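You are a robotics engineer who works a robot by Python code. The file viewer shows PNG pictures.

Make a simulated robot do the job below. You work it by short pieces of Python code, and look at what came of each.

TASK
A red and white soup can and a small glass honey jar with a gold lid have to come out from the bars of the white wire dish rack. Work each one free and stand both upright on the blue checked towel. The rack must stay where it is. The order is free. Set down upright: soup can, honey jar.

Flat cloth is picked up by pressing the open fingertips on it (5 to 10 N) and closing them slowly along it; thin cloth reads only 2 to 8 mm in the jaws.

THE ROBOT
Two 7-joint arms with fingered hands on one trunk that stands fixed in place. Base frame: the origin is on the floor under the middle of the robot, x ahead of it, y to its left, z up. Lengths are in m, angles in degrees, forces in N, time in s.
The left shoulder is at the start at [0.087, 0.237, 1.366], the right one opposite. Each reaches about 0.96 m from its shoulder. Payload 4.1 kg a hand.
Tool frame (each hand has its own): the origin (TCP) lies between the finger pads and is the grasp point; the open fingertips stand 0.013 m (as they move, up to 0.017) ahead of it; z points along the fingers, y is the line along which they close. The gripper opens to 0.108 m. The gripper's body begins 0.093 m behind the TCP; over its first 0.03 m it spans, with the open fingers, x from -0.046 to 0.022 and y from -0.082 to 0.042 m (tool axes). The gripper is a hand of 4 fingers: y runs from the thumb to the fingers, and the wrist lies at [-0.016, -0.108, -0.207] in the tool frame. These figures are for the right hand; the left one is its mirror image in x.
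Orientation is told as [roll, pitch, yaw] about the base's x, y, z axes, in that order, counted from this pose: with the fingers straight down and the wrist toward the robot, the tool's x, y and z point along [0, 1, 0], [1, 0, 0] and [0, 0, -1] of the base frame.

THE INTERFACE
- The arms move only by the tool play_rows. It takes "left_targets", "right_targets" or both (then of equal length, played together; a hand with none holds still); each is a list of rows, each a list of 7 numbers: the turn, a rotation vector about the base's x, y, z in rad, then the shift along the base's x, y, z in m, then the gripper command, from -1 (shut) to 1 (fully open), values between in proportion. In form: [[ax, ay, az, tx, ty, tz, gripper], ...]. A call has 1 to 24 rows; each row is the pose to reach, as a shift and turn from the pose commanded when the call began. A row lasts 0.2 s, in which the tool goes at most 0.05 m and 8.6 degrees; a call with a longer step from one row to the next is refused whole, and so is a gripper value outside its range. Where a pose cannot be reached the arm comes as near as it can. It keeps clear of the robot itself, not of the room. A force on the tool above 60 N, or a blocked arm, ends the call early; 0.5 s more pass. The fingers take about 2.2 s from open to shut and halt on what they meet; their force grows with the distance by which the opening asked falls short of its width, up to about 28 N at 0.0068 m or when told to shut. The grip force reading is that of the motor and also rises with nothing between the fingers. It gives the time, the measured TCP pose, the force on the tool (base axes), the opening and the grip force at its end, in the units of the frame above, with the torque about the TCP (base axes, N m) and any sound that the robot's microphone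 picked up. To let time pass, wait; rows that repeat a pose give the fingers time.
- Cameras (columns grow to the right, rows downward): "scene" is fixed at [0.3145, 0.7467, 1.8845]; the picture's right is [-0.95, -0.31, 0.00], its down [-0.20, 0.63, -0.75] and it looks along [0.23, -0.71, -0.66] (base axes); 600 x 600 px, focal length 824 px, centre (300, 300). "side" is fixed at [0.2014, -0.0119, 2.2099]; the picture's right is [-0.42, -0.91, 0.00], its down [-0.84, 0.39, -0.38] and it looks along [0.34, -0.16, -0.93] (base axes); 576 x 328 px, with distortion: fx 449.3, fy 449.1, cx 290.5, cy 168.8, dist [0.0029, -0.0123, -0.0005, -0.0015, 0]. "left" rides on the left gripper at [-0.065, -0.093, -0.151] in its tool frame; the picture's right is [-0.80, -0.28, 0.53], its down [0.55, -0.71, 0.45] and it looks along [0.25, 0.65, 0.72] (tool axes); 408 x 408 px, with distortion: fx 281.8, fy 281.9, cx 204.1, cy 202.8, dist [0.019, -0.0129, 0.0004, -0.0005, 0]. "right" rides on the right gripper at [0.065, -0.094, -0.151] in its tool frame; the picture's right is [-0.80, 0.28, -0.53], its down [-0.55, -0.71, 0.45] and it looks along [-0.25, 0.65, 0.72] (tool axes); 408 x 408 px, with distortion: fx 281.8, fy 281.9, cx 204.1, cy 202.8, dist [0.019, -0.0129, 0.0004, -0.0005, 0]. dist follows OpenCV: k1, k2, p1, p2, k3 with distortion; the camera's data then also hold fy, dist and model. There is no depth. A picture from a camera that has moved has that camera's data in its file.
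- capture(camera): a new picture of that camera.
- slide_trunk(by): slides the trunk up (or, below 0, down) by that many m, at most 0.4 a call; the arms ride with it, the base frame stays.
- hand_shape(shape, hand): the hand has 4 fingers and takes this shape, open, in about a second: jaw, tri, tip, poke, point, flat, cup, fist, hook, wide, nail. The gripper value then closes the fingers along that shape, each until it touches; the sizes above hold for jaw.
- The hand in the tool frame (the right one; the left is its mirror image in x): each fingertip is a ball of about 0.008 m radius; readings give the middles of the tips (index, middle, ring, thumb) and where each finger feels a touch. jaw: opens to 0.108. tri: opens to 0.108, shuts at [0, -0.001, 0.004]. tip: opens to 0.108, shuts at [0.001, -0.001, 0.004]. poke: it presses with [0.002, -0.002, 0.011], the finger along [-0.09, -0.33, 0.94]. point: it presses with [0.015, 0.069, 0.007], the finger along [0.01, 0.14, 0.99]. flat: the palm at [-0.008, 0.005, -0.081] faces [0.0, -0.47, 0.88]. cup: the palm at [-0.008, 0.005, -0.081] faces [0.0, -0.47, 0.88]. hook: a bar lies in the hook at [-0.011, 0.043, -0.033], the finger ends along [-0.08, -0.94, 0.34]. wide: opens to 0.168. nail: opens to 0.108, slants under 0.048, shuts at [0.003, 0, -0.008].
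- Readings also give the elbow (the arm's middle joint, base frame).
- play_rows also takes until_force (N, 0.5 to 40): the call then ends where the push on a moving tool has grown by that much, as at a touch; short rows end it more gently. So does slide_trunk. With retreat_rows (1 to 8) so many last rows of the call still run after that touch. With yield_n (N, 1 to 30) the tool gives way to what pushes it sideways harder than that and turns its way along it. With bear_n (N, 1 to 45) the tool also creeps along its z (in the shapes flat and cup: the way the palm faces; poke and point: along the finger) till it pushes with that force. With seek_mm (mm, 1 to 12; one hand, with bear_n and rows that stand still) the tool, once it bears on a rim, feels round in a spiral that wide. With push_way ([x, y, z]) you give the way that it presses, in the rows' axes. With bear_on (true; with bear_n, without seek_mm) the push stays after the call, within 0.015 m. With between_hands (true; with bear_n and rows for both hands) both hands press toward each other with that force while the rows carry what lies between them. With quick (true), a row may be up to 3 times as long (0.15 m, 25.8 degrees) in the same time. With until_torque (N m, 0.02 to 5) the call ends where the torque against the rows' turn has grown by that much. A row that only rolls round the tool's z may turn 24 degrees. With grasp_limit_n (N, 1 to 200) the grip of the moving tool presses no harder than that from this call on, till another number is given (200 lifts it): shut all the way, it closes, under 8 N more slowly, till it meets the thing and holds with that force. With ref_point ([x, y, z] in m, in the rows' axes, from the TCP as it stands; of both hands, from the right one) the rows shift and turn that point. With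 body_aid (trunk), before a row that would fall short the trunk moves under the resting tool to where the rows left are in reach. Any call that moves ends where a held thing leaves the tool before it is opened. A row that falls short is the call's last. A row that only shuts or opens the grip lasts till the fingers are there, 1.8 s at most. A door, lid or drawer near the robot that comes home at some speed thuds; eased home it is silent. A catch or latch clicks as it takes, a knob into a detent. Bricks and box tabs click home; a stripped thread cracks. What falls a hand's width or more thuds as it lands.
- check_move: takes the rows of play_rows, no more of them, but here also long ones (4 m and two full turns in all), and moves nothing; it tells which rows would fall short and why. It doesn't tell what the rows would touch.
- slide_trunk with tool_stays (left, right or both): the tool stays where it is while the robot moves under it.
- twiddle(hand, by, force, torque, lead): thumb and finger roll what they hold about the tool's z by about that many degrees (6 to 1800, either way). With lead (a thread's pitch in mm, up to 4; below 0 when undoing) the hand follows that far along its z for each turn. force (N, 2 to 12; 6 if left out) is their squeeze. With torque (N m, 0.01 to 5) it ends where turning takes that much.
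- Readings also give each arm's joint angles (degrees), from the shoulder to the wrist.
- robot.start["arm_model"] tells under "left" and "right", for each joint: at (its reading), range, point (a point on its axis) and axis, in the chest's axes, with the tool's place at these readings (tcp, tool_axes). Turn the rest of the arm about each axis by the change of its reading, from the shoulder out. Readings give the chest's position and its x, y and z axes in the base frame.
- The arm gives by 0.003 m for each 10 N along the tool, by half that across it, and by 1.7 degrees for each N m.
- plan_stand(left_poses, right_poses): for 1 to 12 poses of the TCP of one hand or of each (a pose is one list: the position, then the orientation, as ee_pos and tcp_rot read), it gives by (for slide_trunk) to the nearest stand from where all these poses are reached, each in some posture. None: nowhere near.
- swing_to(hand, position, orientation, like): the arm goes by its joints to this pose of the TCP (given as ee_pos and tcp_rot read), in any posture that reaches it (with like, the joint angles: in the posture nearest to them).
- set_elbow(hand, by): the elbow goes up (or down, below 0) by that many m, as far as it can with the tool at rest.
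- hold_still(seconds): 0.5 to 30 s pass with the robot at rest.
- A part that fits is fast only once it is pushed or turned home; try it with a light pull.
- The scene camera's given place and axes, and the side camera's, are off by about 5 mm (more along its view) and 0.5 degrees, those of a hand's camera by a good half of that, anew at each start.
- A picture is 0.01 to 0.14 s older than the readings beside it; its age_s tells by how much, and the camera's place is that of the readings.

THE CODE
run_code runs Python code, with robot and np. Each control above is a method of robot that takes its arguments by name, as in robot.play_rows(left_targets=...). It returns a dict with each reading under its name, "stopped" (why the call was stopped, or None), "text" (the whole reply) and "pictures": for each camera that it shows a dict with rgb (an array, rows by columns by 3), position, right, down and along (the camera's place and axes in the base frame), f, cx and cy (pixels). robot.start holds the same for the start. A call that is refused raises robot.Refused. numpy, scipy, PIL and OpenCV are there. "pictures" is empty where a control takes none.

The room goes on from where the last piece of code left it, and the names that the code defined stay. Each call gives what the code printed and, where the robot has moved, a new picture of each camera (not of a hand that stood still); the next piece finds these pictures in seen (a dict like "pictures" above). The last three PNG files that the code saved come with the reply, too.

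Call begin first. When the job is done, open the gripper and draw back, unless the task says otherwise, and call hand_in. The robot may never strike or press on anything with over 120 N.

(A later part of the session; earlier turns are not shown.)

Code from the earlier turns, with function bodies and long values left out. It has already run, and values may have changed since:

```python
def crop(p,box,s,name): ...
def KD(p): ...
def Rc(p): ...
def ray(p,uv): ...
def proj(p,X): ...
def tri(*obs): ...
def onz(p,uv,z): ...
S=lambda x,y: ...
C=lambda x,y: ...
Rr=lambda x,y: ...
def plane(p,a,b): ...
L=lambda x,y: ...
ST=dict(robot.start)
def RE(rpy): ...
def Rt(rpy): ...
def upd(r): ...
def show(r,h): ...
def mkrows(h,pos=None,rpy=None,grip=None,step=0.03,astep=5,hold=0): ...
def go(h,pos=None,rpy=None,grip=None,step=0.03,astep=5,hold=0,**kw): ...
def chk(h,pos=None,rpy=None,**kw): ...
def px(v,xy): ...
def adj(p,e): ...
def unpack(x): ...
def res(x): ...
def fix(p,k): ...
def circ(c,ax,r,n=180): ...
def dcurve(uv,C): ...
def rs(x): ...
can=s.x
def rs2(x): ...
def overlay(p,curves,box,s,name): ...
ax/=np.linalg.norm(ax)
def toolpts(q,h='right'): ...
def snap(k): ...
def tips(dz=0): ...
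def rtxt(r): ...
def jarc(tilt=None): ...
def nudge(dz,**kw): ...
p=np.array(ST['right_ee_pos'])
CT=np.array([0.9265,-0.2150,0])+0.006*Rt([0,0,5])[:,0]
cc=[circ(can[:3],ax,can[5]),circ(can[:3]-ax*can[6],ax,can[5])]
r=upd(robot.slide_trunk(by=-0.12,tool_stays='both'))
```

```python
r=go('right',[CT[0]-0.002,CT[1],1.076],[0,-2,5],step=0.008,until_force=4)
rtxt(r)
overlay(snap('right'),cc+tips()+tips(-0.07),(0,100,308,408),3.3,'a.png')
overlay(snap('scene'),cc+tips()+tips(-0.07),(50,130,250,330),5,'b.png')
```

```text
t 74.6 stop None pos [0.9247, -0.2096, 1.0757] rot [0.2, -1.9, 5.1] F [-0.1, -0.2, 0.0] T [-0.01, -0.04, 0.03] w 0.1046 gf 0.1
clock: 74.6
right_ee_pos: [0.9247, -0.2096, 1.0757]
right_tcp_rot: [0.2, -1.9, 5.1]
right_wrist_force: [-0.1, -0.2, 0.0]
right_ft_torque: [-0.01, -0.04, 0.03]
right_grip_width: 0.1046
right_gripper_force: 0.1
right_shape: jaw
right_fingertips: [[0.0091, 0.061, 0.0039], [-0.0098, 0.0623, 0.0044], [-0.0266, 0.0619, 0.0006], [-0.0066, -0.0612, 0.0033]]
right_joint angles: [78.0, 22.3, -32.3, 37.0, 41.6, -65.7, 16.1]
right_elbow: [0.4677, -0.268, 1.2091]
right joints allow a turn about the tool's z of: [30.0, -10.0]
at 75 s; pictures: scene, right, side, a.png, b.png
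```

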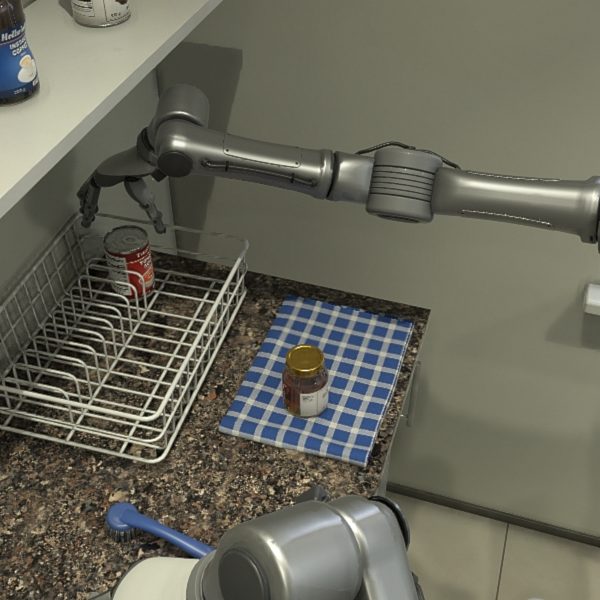

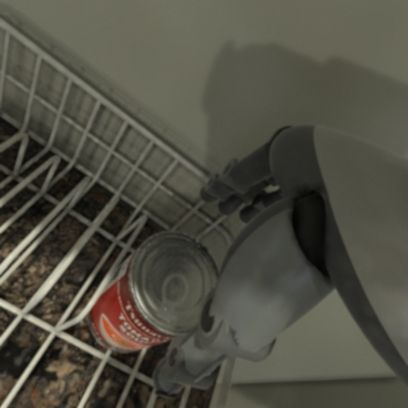

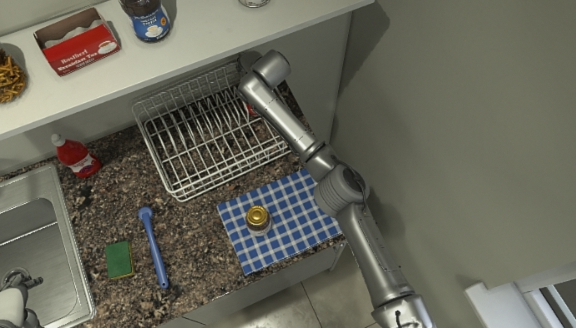

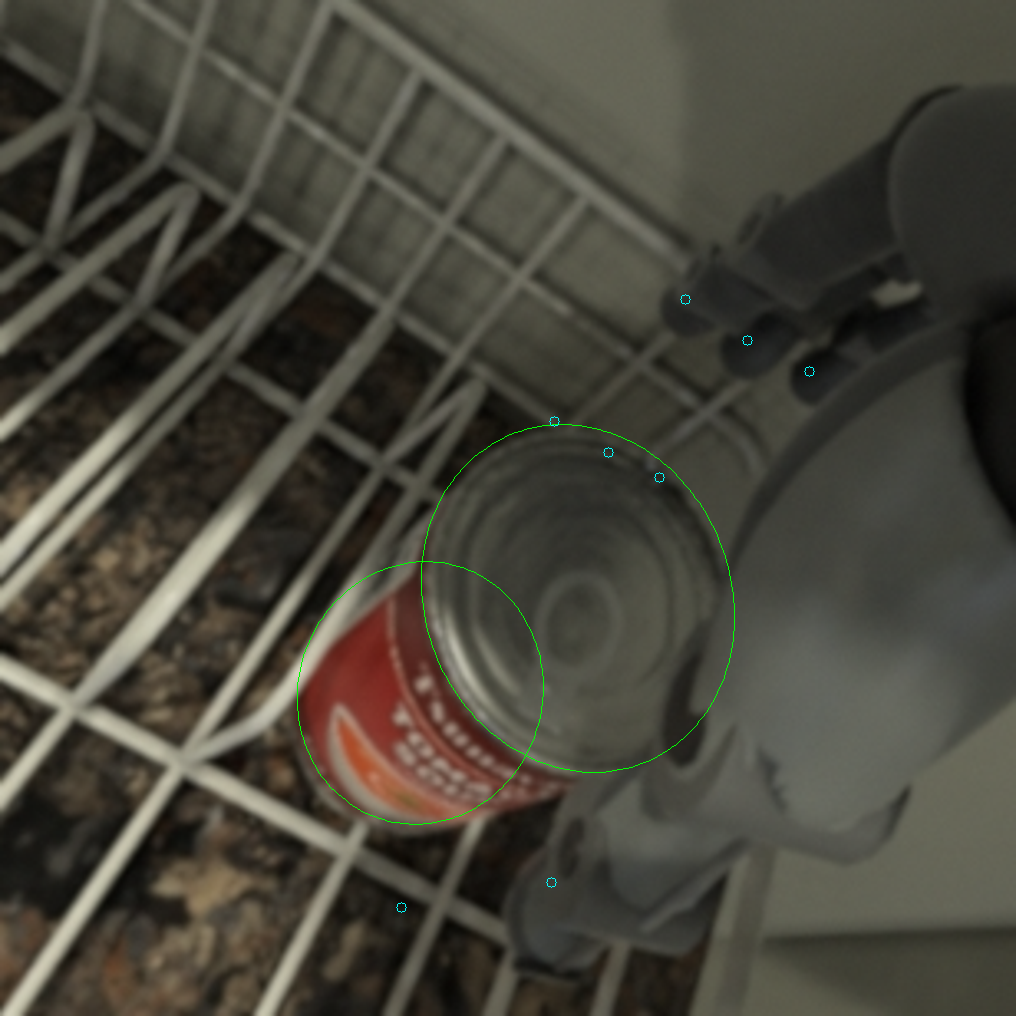

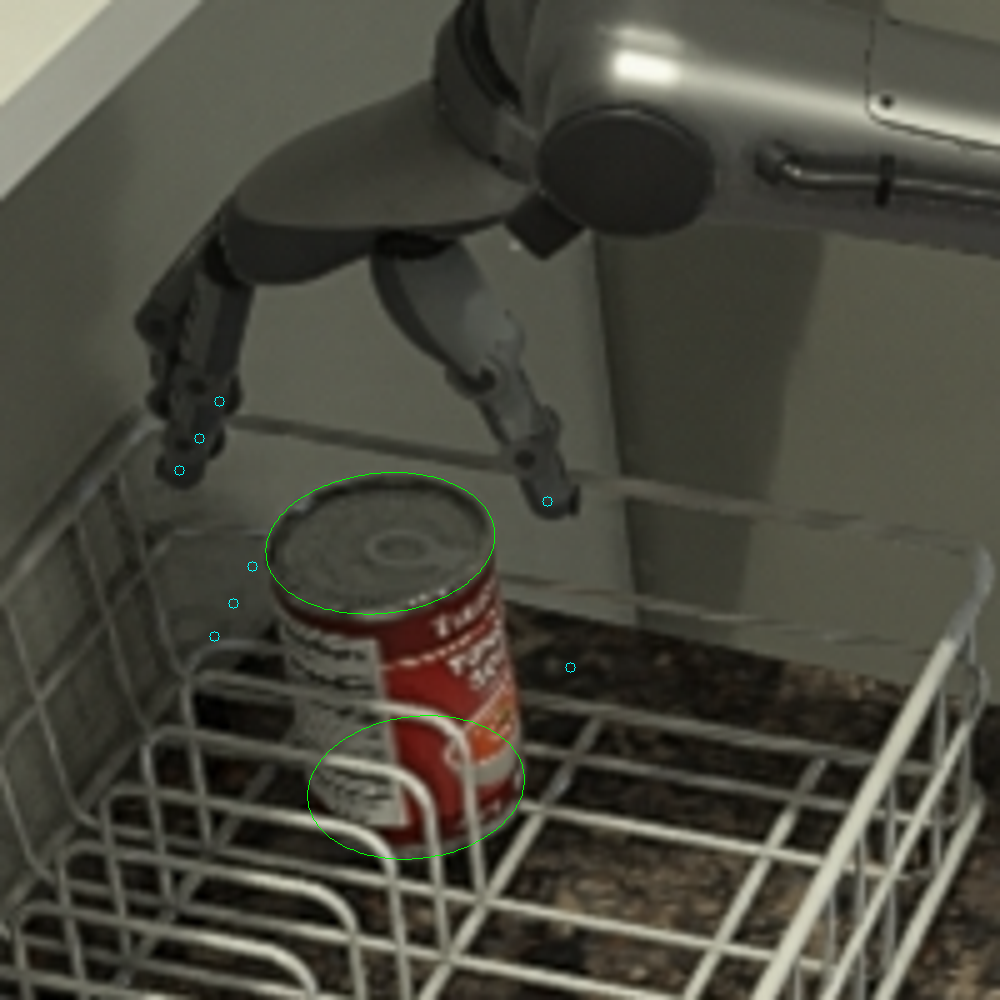

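```python
r=go('right',[CT[0]-0.001,CT[1],1.004],[0,-2,5],step=0.006,until_force=3)
rtxt(r)
overlay(snap('right'),cc+tips(),(0,100,308,408),3.3,'a.png')
overlay(snap('scene'),cc+tips(),(50,130,250,330),5,'b.png')
```

```text
t 77.9 stop None pos [0.9238, -0.2086, 1.0045] rot [0.2, -1.9, 5.1] F [0.9, 0.9, 0.4] T [0.0, -0.01, 0.02] w 0.1046 gf 0.0
clock: 77.9
right_ee_pos: [0.9238, -0.2086, 1.0045]
right_tcp_rot: [0.2, -1.9, 5.1]
right_wrist_force: [0.9, 0.9, 0.4]
right_ft_torque: [0.0, -0.01, 0.02]
right_grip_width: 0.1046
right_gripper_force: 0.0
right_shape: jaw
right_fingertips: [[0.0091, 0.061, 0.0039], [-0.0098, 0.0623, 0.0044], [-0.0266, 0.0619, 0.0006], [-0.0066, -0.0612, 0.0033]]
right_touch: [[0.0069, 0.0378, -0.0391], -, -, -]
right_joint angles: [73.7, 19.9, -33.1, 34.0, 40.2, -59.1, 15.7]
right_elbow: [0.4648, -0.2607, 1.1782]
right joints allow a turn about the tool's z of: [30.0, -10.0]
at 78 s; pictures: scene, right, side, a.png, b.png
```

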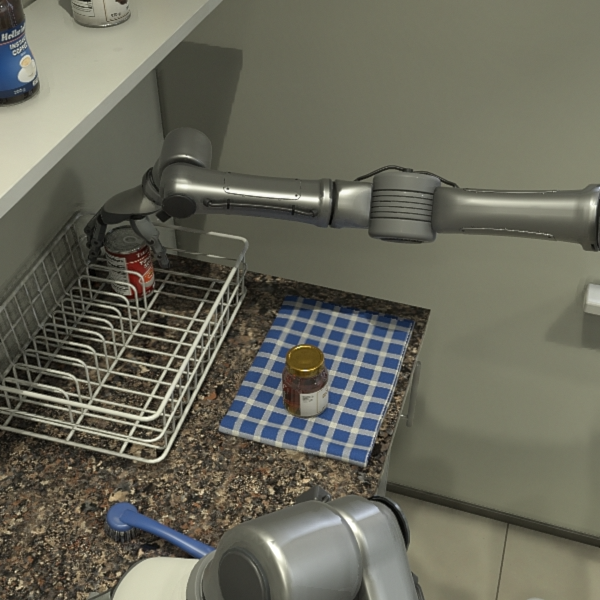

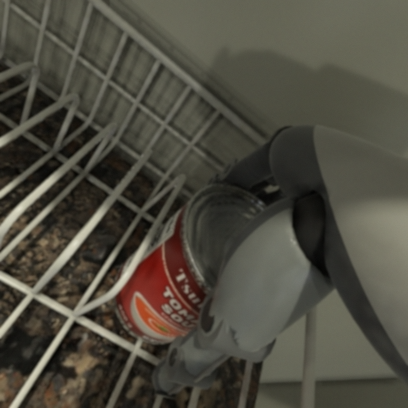

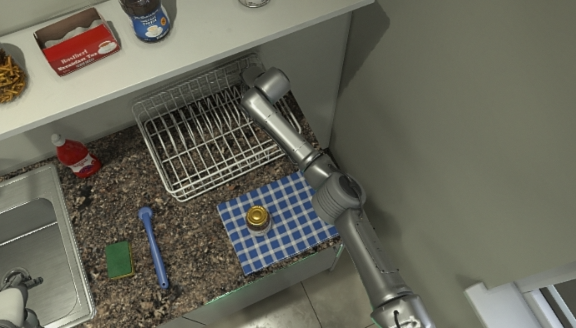

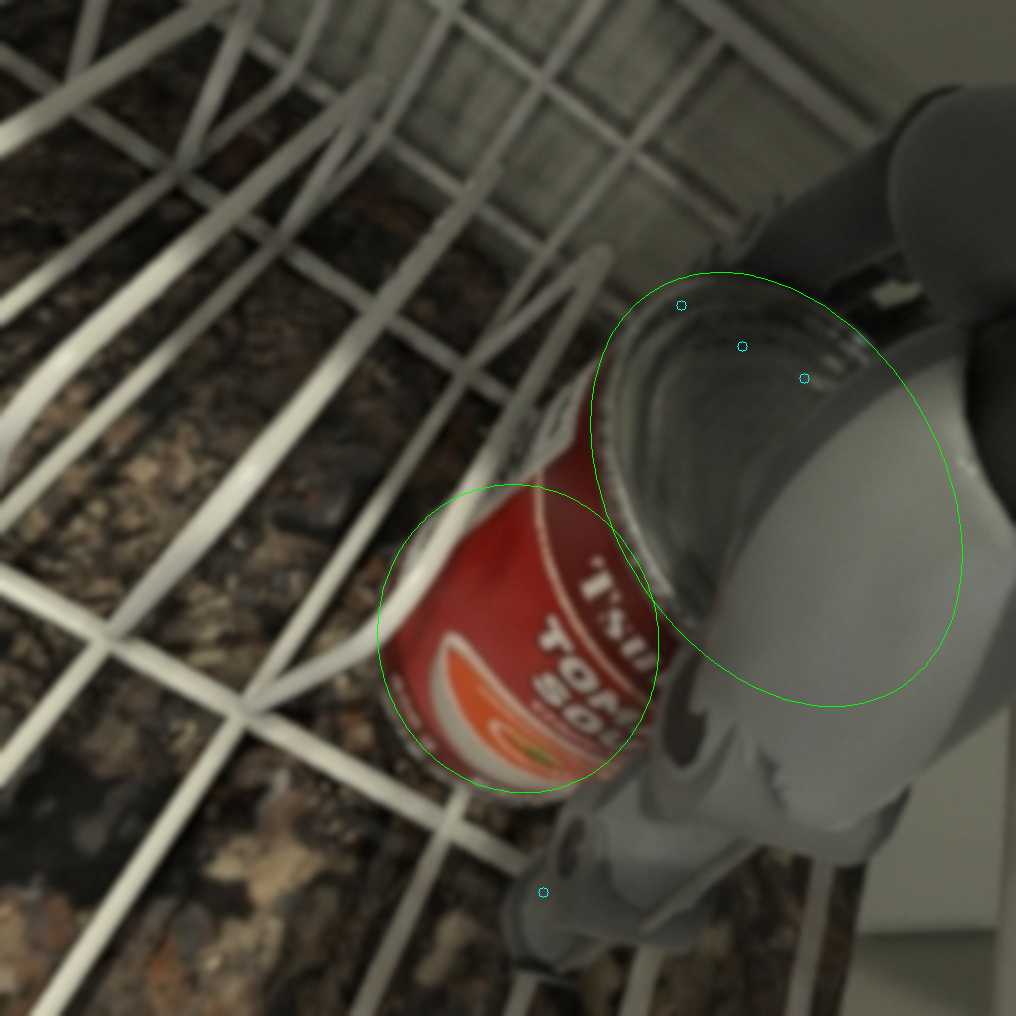

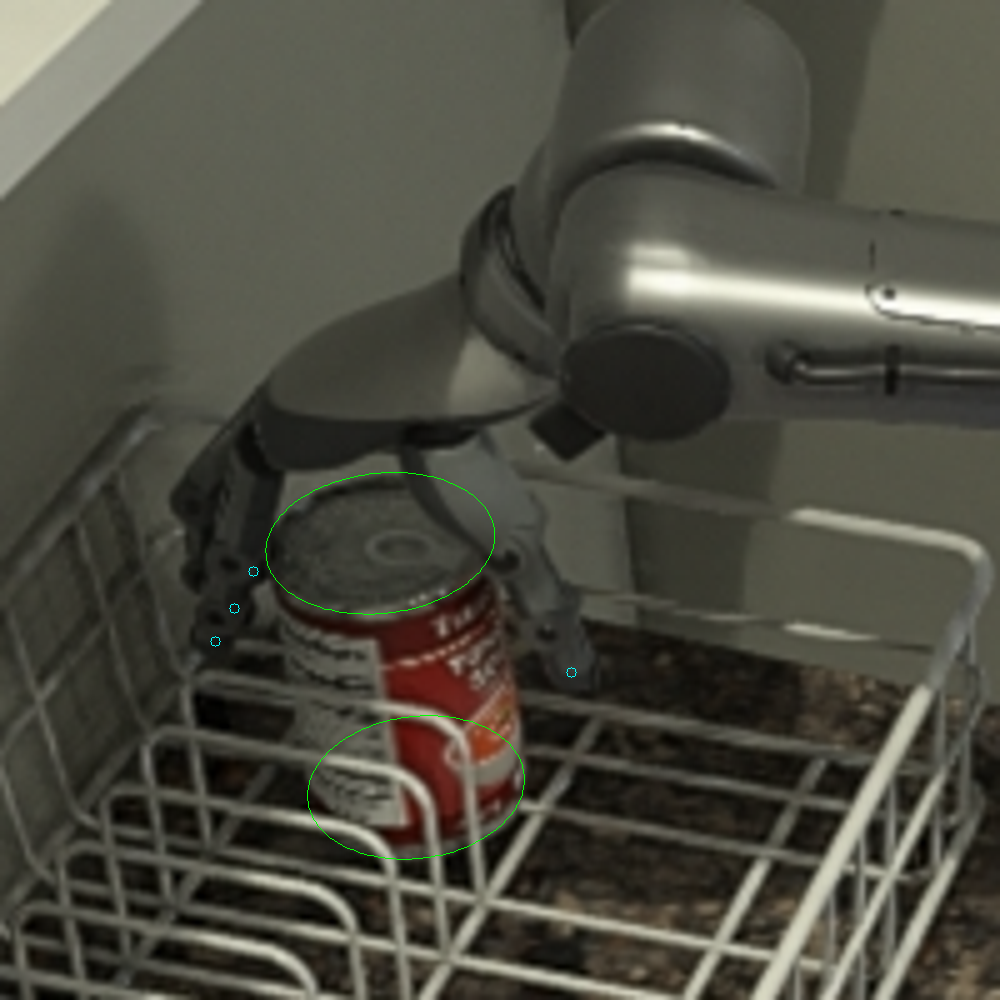

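```python
r=upd(robot.play_rows(right_targets=[[0,0,0,0.002,-0.0005,0.004,1.0]]*2));show(r,'right');print(r.get('right_touch'))
r=go('right',grip=-1,hold=2,grasp_limit_n=6)
rtxt(r)
overlay(snap('right'),cc+tips(),(0,100,308,408),3.3,'a.png')
overlay(snap('scene'),cc+tips(),(50,130,250,330),5,'b.png')
```

```text
t 78.5 stop None pos [0.926, -0.2097, 1.0075] rot [0.3, -1.9, 5.1] F [0.2, 0.1, -0.2] T [0.03, -0.01, 0.02] w 0.1046 gf 0.1
None
t 80.6 stop None pos [0.9258, -0.2099, 1.0076] rot [0.2, -1.9, 5.2] F [-0.8, 0.2, -0.6] T [-0.01, 0.01, 0.0] w 0.0702 gf 6.5
clock: 80.6
right_ee_pos: [0.9258, -0.2099, 1.0076]
right_tcp_rot: [0.2, -1.9, 5.2]
right_wrist_force: [-0.8, 0.2, -0.6]
right_mean force: [-0.13, 0.03, 0.01]
right_ft_torque: [-0.01, 0.01, 0.0]
right_grip_width: 0.0702
right_gripper_force: 6.5
right_shape: jaw
right_fingertips: [[0.0086, 0.0404, 0.004], [-0.0105, 0.0426, 0.0035], [-0.0275, 0.038, 0.0], [-0.0046, -0.0435, 0.0025]]
right_touch: [[0.0059, 0.0365, 0.0038], [-0.0089, 0.0369, 0.0041], [-0.0237, 0.0321, -0.0003], [-0.0036, -0.0378, 0.003]]
right_joint angles: [74.5, 19.7, -33.2, 32.7, 40.7, -58.8, 15.1]
right_elbow: [0.4674, -0.2558, 1.1834]
right joints allow a turn about the tool's z of: [30.0, -10.0]
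at 81 s; pictures: scene, right, side, a.png, b.png
```

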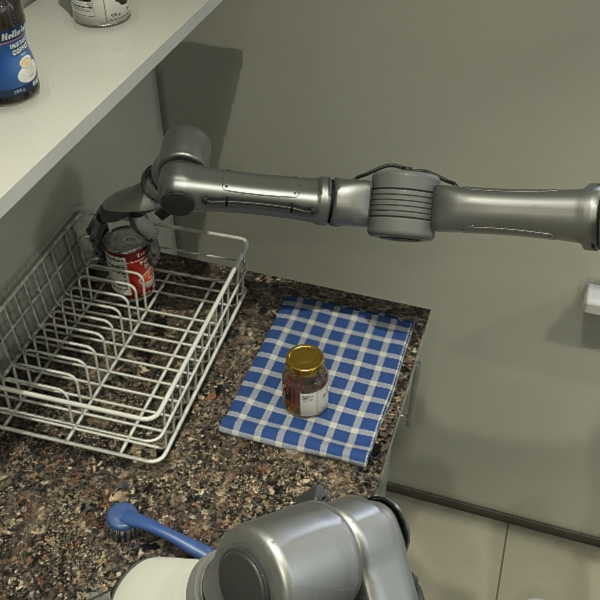

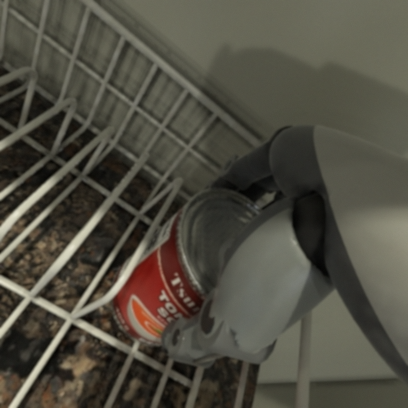

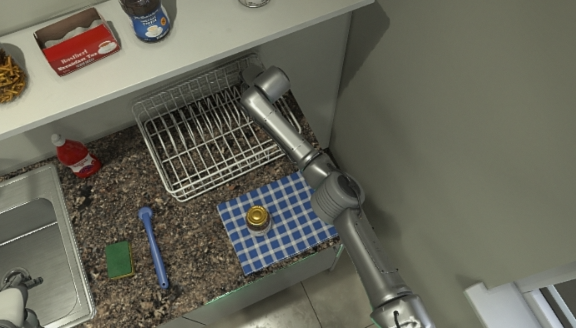

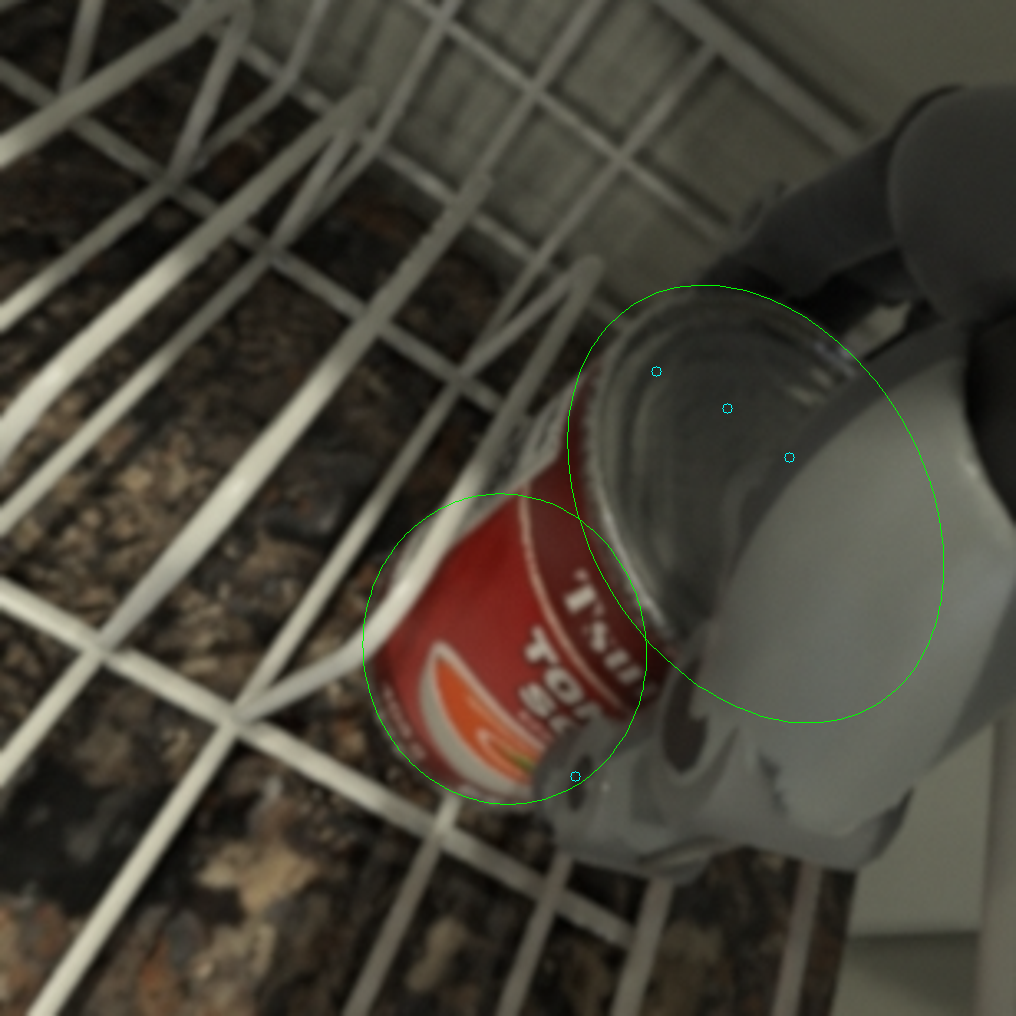

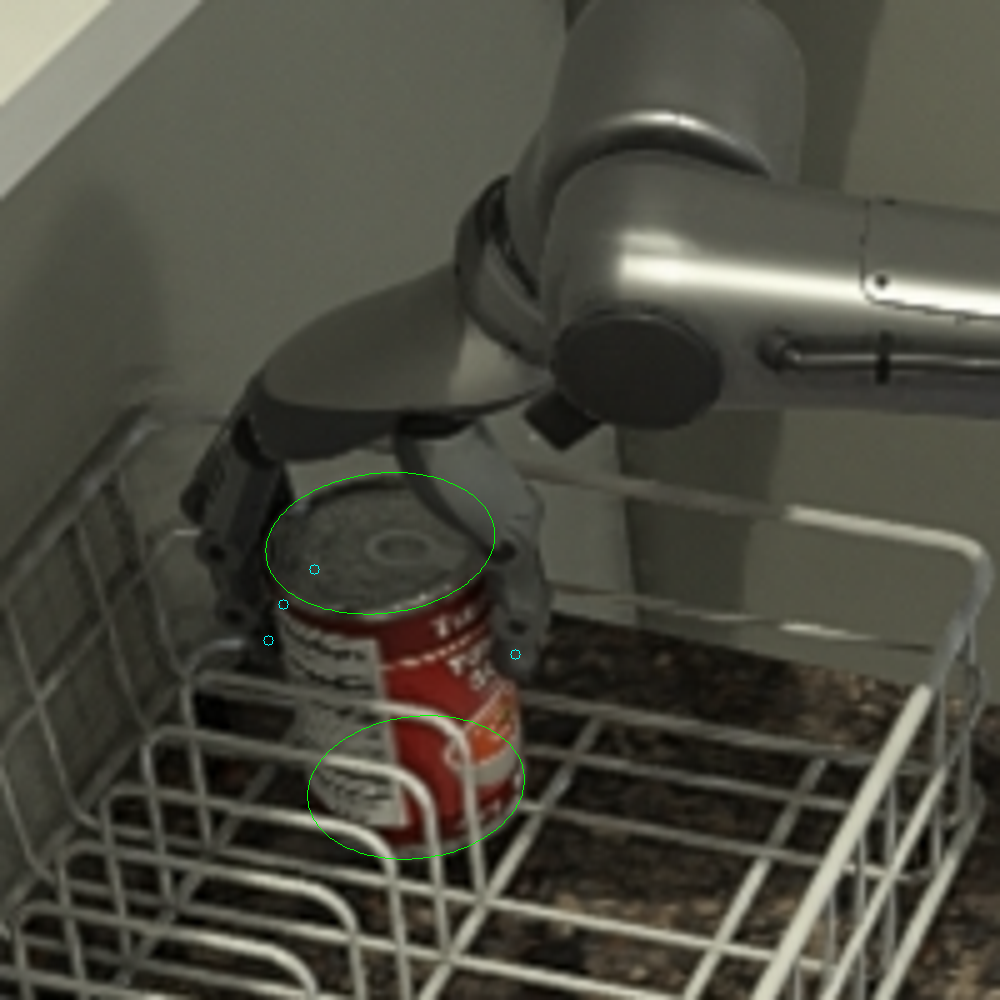

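```python
r=go('right',grip=-1,hold=4,grasp_limit_n=20)
print(r['right_touch'])
p=np.array(ST['right_ee_pos'])
r=go('right',p+[0,0,0.022],step=0.004,until_force=9)
for i in range(3):
    r=upd(robot.hold_still(seconds=0.6));print(r['right_grip_width'],r['right_gripper_force'],r['right_touch'],r['right_mean force'])
overlay(snap('right'),[],(0,100,308,408),3.3,'a.png')
overlay(snap('scene'),cc,(50,130,250,330),5,'b.png')
```

```text
t 82.1 stop None pos [0.9261, -0.2099, 1.0076] rot [0.2, -1.9, 5.2] F [0.2, 1.4, 0.5] T [0.05, 0.02, -0.02] w 0.0658 gf 20.1
[[0.0069, 0.0353, 0.0042], [-0.0088, 0.0372, 0.0038], [-0.0247, 0.0321, 0.0], [-0.004, -0.037, 0.0029]]
t 84.0 stop None pos [0.927, -0.2098, 1.0271] rot [-0.2, -2.0, 5.1] F [0.0, -0.3, -5.0] T [0.01, 0.0, 0.02] w 0.064 gf 20.3
0.0636 20.0 [[0.0076, 0.0347, 0.0039], [-0.0089, 0.0368, 0.0041], [-0.0249, 0.0316, 0.0002], [-0.0039, -0.0371, 0.0035]] [0.14, -0.02, -4.55]
0.0636 20.4 [[0.0075, 0.0349, 0.0046], [-0.009, 0.0375, 0.0045], [-0.0253, 0.032, 0.0002], [-0.0038, -0.0368, 0.0029]] [0.17, 0.06, -4.63]
0.0637 20.1 [[0.0063, 0.0348, 0.0047], [-0.0092, 0.0372, 0.004], [-0.0253, 0.0316, -0.0005], [-0.0038, -0.0367, 0.0029]] [0.03, -0.02, -4.36]
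at 86 s; pictures: scene, right, side, a.png, b.png
```

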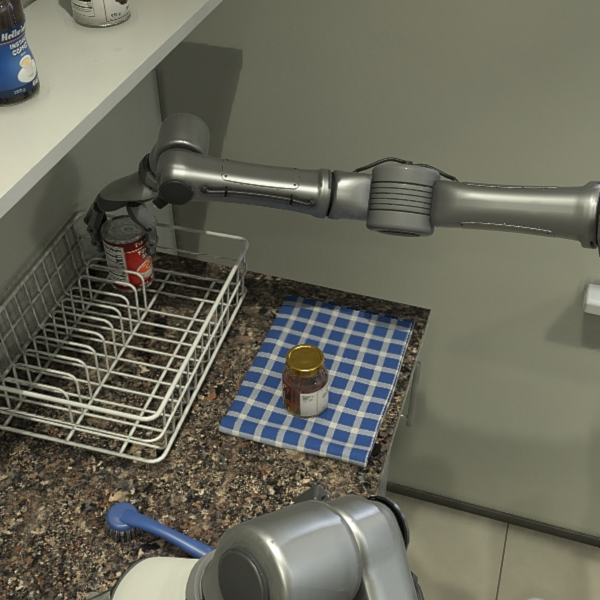

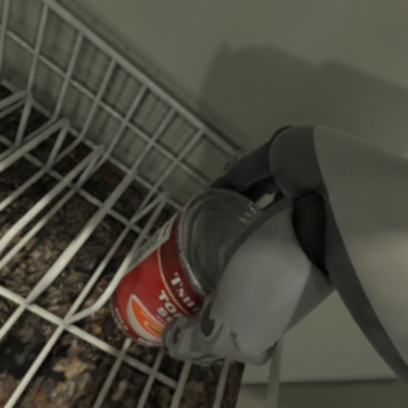

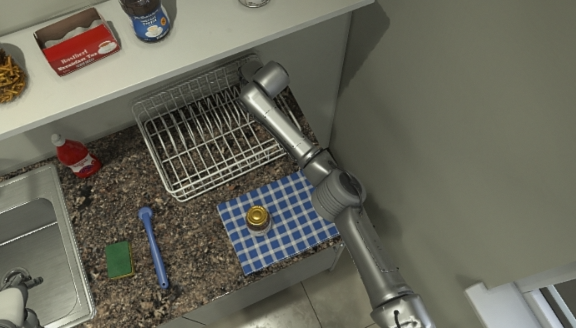

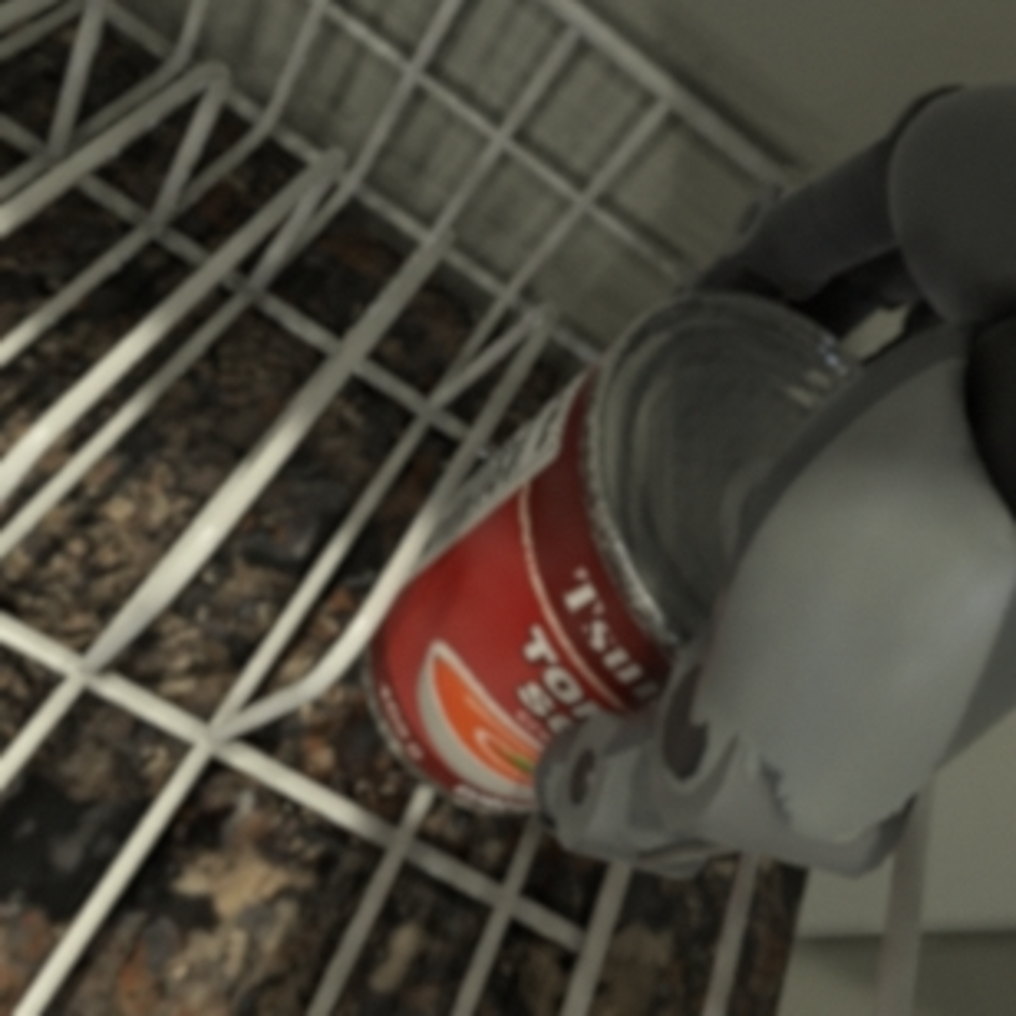

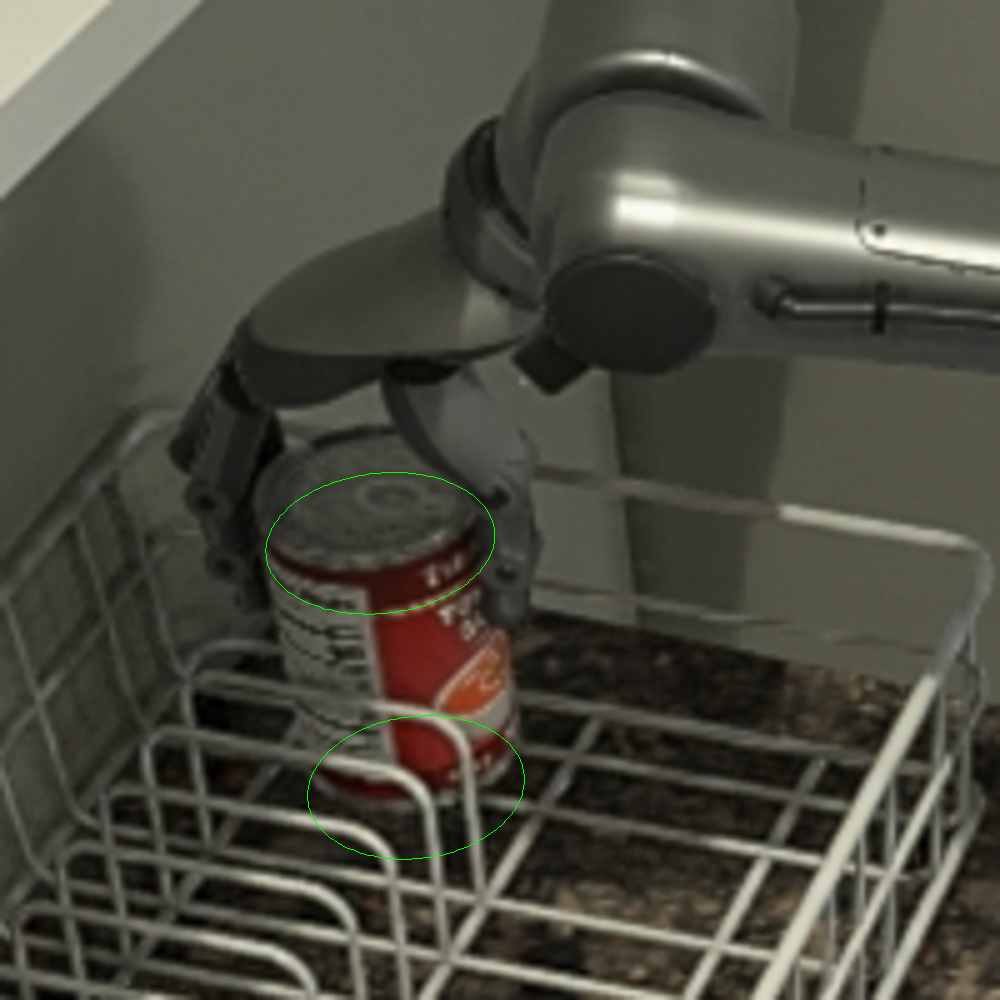

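```python
r=go('right',[0.805,-0.218,1.07],[0,-2,5],step=0.008,until_force=4)
print(r.get('right_touch'))
if r['stopped'] is None:
    r=go('right',[0.795,-0.218,1.142],[0,-2,5],step=0.008,until_force=4)
rtxt(r)
overlay(snap('right'),[],(0,100,308,408),3.3,'a.png')
overlay(snap('scene'),[],(90,110,290,310),5,'b.png')
```

```text
t 92.3 stop None pos [0.804, -0.217, 1.0721] rot [0.1, -1.9, 5.1] F [-0.2, -0.1, -3.4] T [0.03, 0.01, 0.03] w 0.0637 gf 20.1
[[0.0073, 0.0355, 0.0041], [-0.0082, 0.0372, 0.0038], [-0.024, 0.0318, 0.0005], [-0.0045, -0.0372, 0.0031]]
t 95.6 stop None pos [0.7968, -0.2191, 1.1422] rot [0.1, -1.9, 5.1] F [0.0, 0.0, -4.0] T [0.04, -0.01, 0.01] w 0.0642 gf 20.1
clock: 95.6
right_ee_pos: [0.7968, -0.2191, 1.1422]
right_tcp_rot: [0.1, -1.9, 5.1]
right_wrist_force: [0.0, 0.0, -4.0]
right_ft_torque: [0.04, -0.01, 0.01]
right_grip_width: 0.0642
right_gripper_force: 20.1
right_shape: jaw
right_fingertips: [[0.0093, 0.039, 0.0038], [-0.0091, 0.0416, 0.0039], [-0.0272, 0.037, 0.0009], [-0.0049, -0.0426, 0.0027]]
right_touch: [[0.0067, 0.0341, 0.0042], [-0.0086, 0.0375, 0.0035], [-0.0239, 0.0324, -0.0003], [-0.0037, -0.037, 0.0024]]
right_joint angles: [63.2, 33.7, -23.9, 86.9, 38.9, -94.3, 31.7]
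right_elbow: [0.4341, -0.3708, 1.1397]
right joints allow a turn about the tool's z of: [110.0, -80.0]
at 96 s; pictures: scene, right, side, a.png, b.png
```

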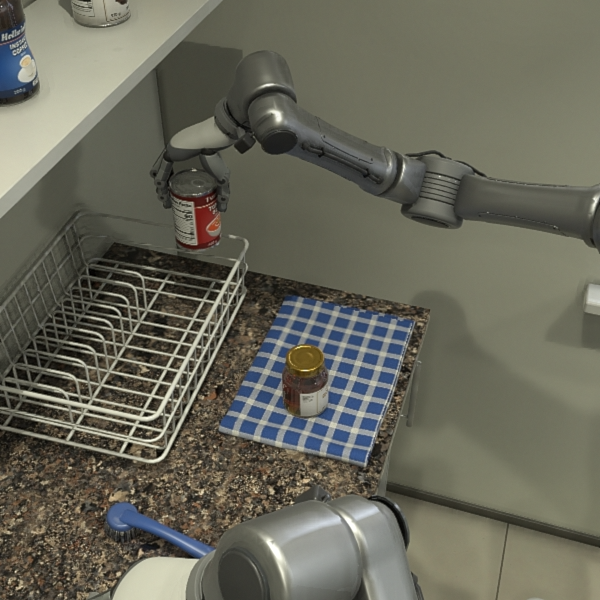

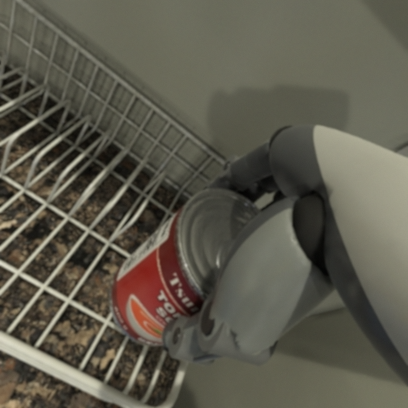

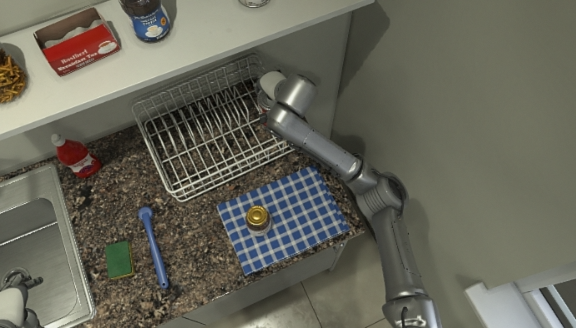

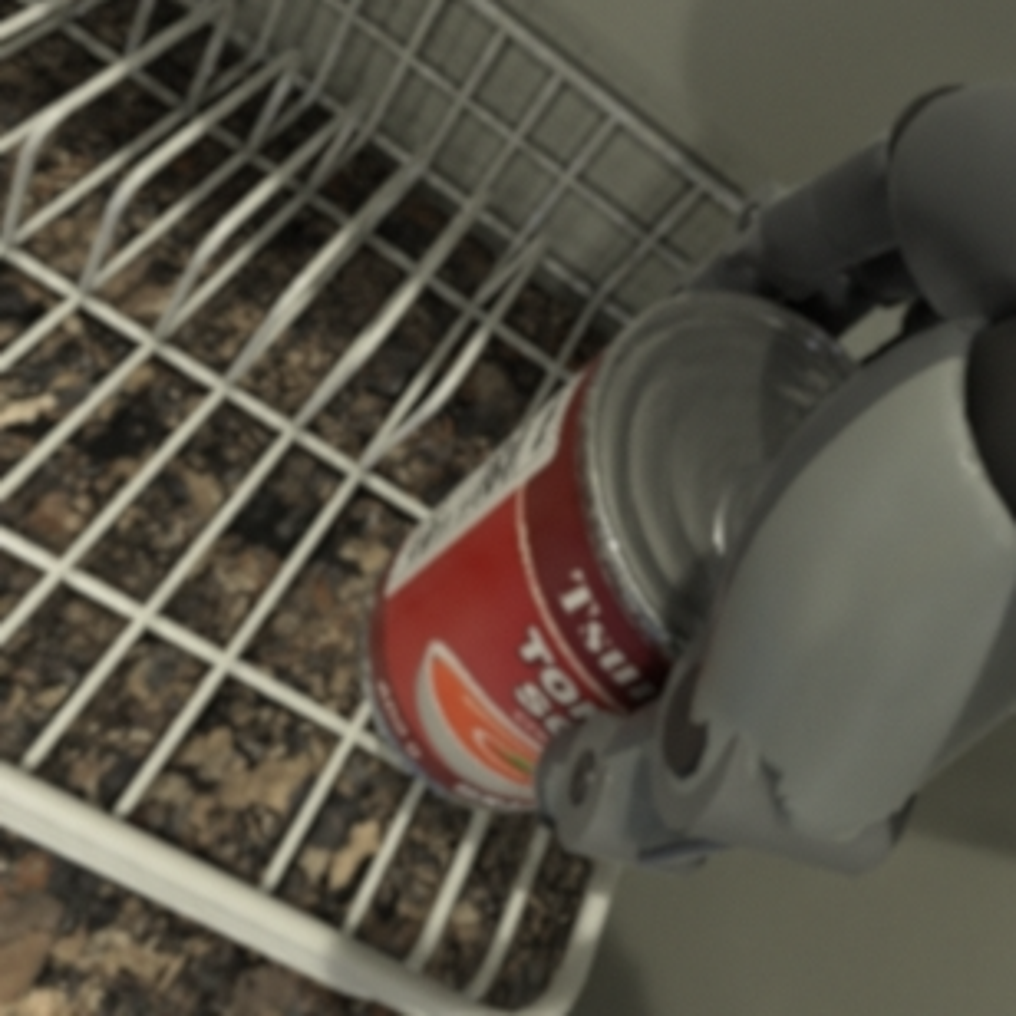

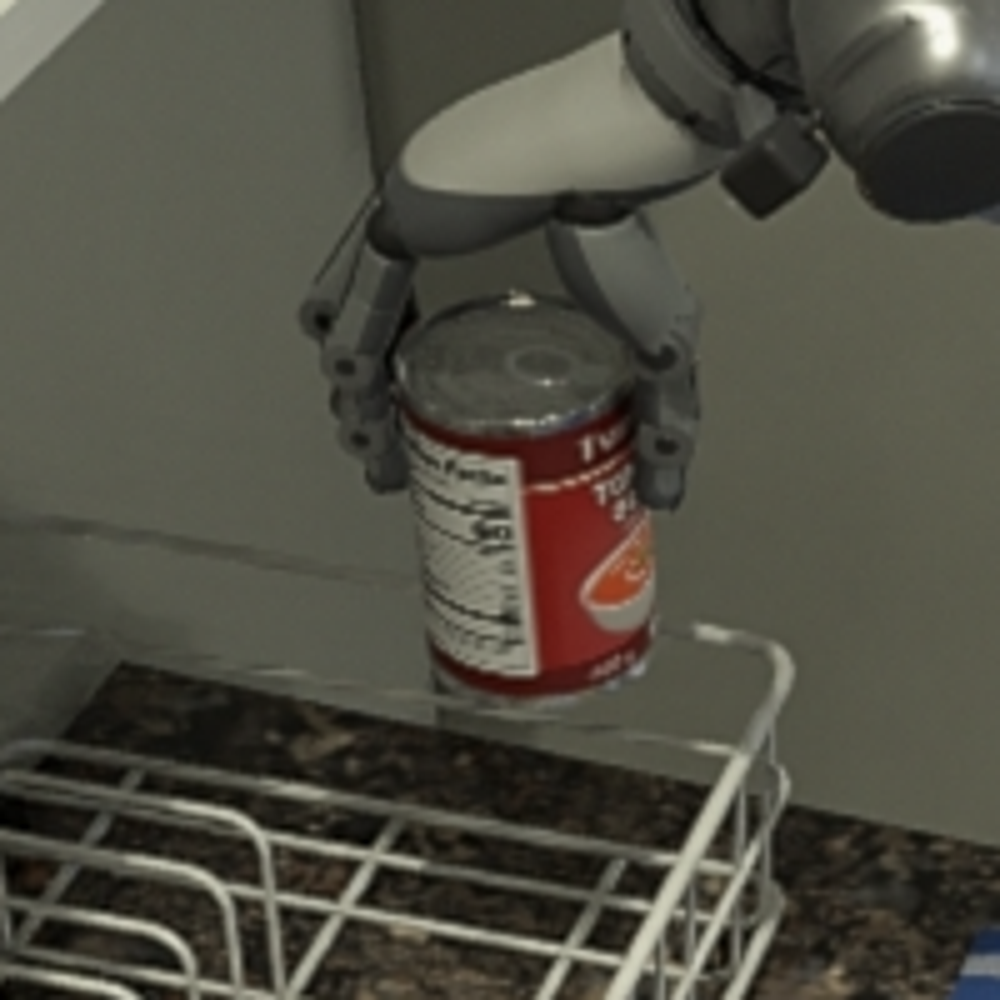

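```python
r=go('right',[0.65,-0.21,1.155],[0,-2,5],step=0.013,hold=1)
print(r.get('right_touch'))
r=upd(robot.slide_trunk(by=0.12,tool_stays='both'));show(r,'right');print(r['right_elbow'],r['left_ee_pos'])
r=go('right',[0.558,-0.205,1.11],[0,-1.5,5],step=0.012,hold=1)
r=go('right',[0.558,-0.205,1.02],[0,-1.5,5],step=0.012,hold=2)
rtxt(r)
def vcan(z0=0.0): 
    c=toolpts([-0.006,0,0])[0];return [circ(c+[0,0,z],[0,0,1],.037) for z in (0.035,-0.074)]
ps=snap('scene');c=proj(ps,toolpts([0,0,0]))[0].astype(int)
overlay(snap('right'),vcan(),(0,100,308,408),3.3,'a.png')
overlay(ps,vcan(),(c[0]-80,c[1]-70,c[0]+80,c[1]+90),6,'b.png')
```

```text
t 98.7 stop None pos [0.6489, -0.2093, 1.1535] rot [0.1, -2.2, 4.7] F [0.6, -0.1, -4.9] T [0.04, -0.01, -0.02] w 0.0666 gf 20.4
[[0.007, 0.0342, 0.0035], [-0.0095, 0.0365, 0.0036], [-0.024, 0.0324, 0.0002], [-0.0042, -0.0371, 0.0027]]
t 101.2 stop None pos [0.6485, -0.2095, 1.1531] rot [0.1, -2.2, 4.7] F [0.3, 0.4, -4.6] T [0.0, 0.02, 0.0] w 0.0664 gf 20.2
[0.3414, -0.4615, 1.1867] [0.5197, 0.452, 1.169]
t 103.7 stop None pos [0.5564, -0.2035, 1.1119] rot [-0.1, -1.4, 5.1] F [0.1, 0.2, -4.9] T [0.03, 0.0, 0.01] w 0.0645 gf 20.1
t 106.2 stop None pos [0.5589, -0.2067, 1.0194] rot [0.1, -1.7, 5.1] F [-0.4, -0.4, -4.1] T [-0.01, 0.03, -0.02] w 0.0646 gf 20.2
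clock: 106.2
right_ee_pos: [0.5589, -0.2067, 1.0194]
right_tcp_rot: [0.1, -1.7, 5.1]
right_wrist_force: [-0.4, -0.4, -4.1]
right_mean force: [0.27, 0.08, -4.32]
right_ft_torque: [-0.01, 0.03, -0.02]
right_grip_width: 0.0646
right_gripper_force: 20.2
right_shape: jaw
right_fingertips: [[0.0083, 0.0399, 0.0045], [-0.0102, 0.0416, 0.0039], [-0.0276, 0.036, 0.0001], [-0.0049, -0.0426, 0.0027]]
right_touch: [[0.0069, 0.0351, 0.0035], [-0.0094, 0.0379, 0.0042], [-0.0233, 0.0316, -0.0001], [-0.0033, -0.0375, 0.0036]]
right_joint angles: [23.2, 44.3, -40.3, 129.6, 19.0, -86.2, 55.5]
right_elbow: [0.2401, -0.4812, 1.1116]
right joints allow a turn about the tool's z of: [40.0, -250.0]
at 106 s; pictures: scene, right, side, a.png, b.png
```

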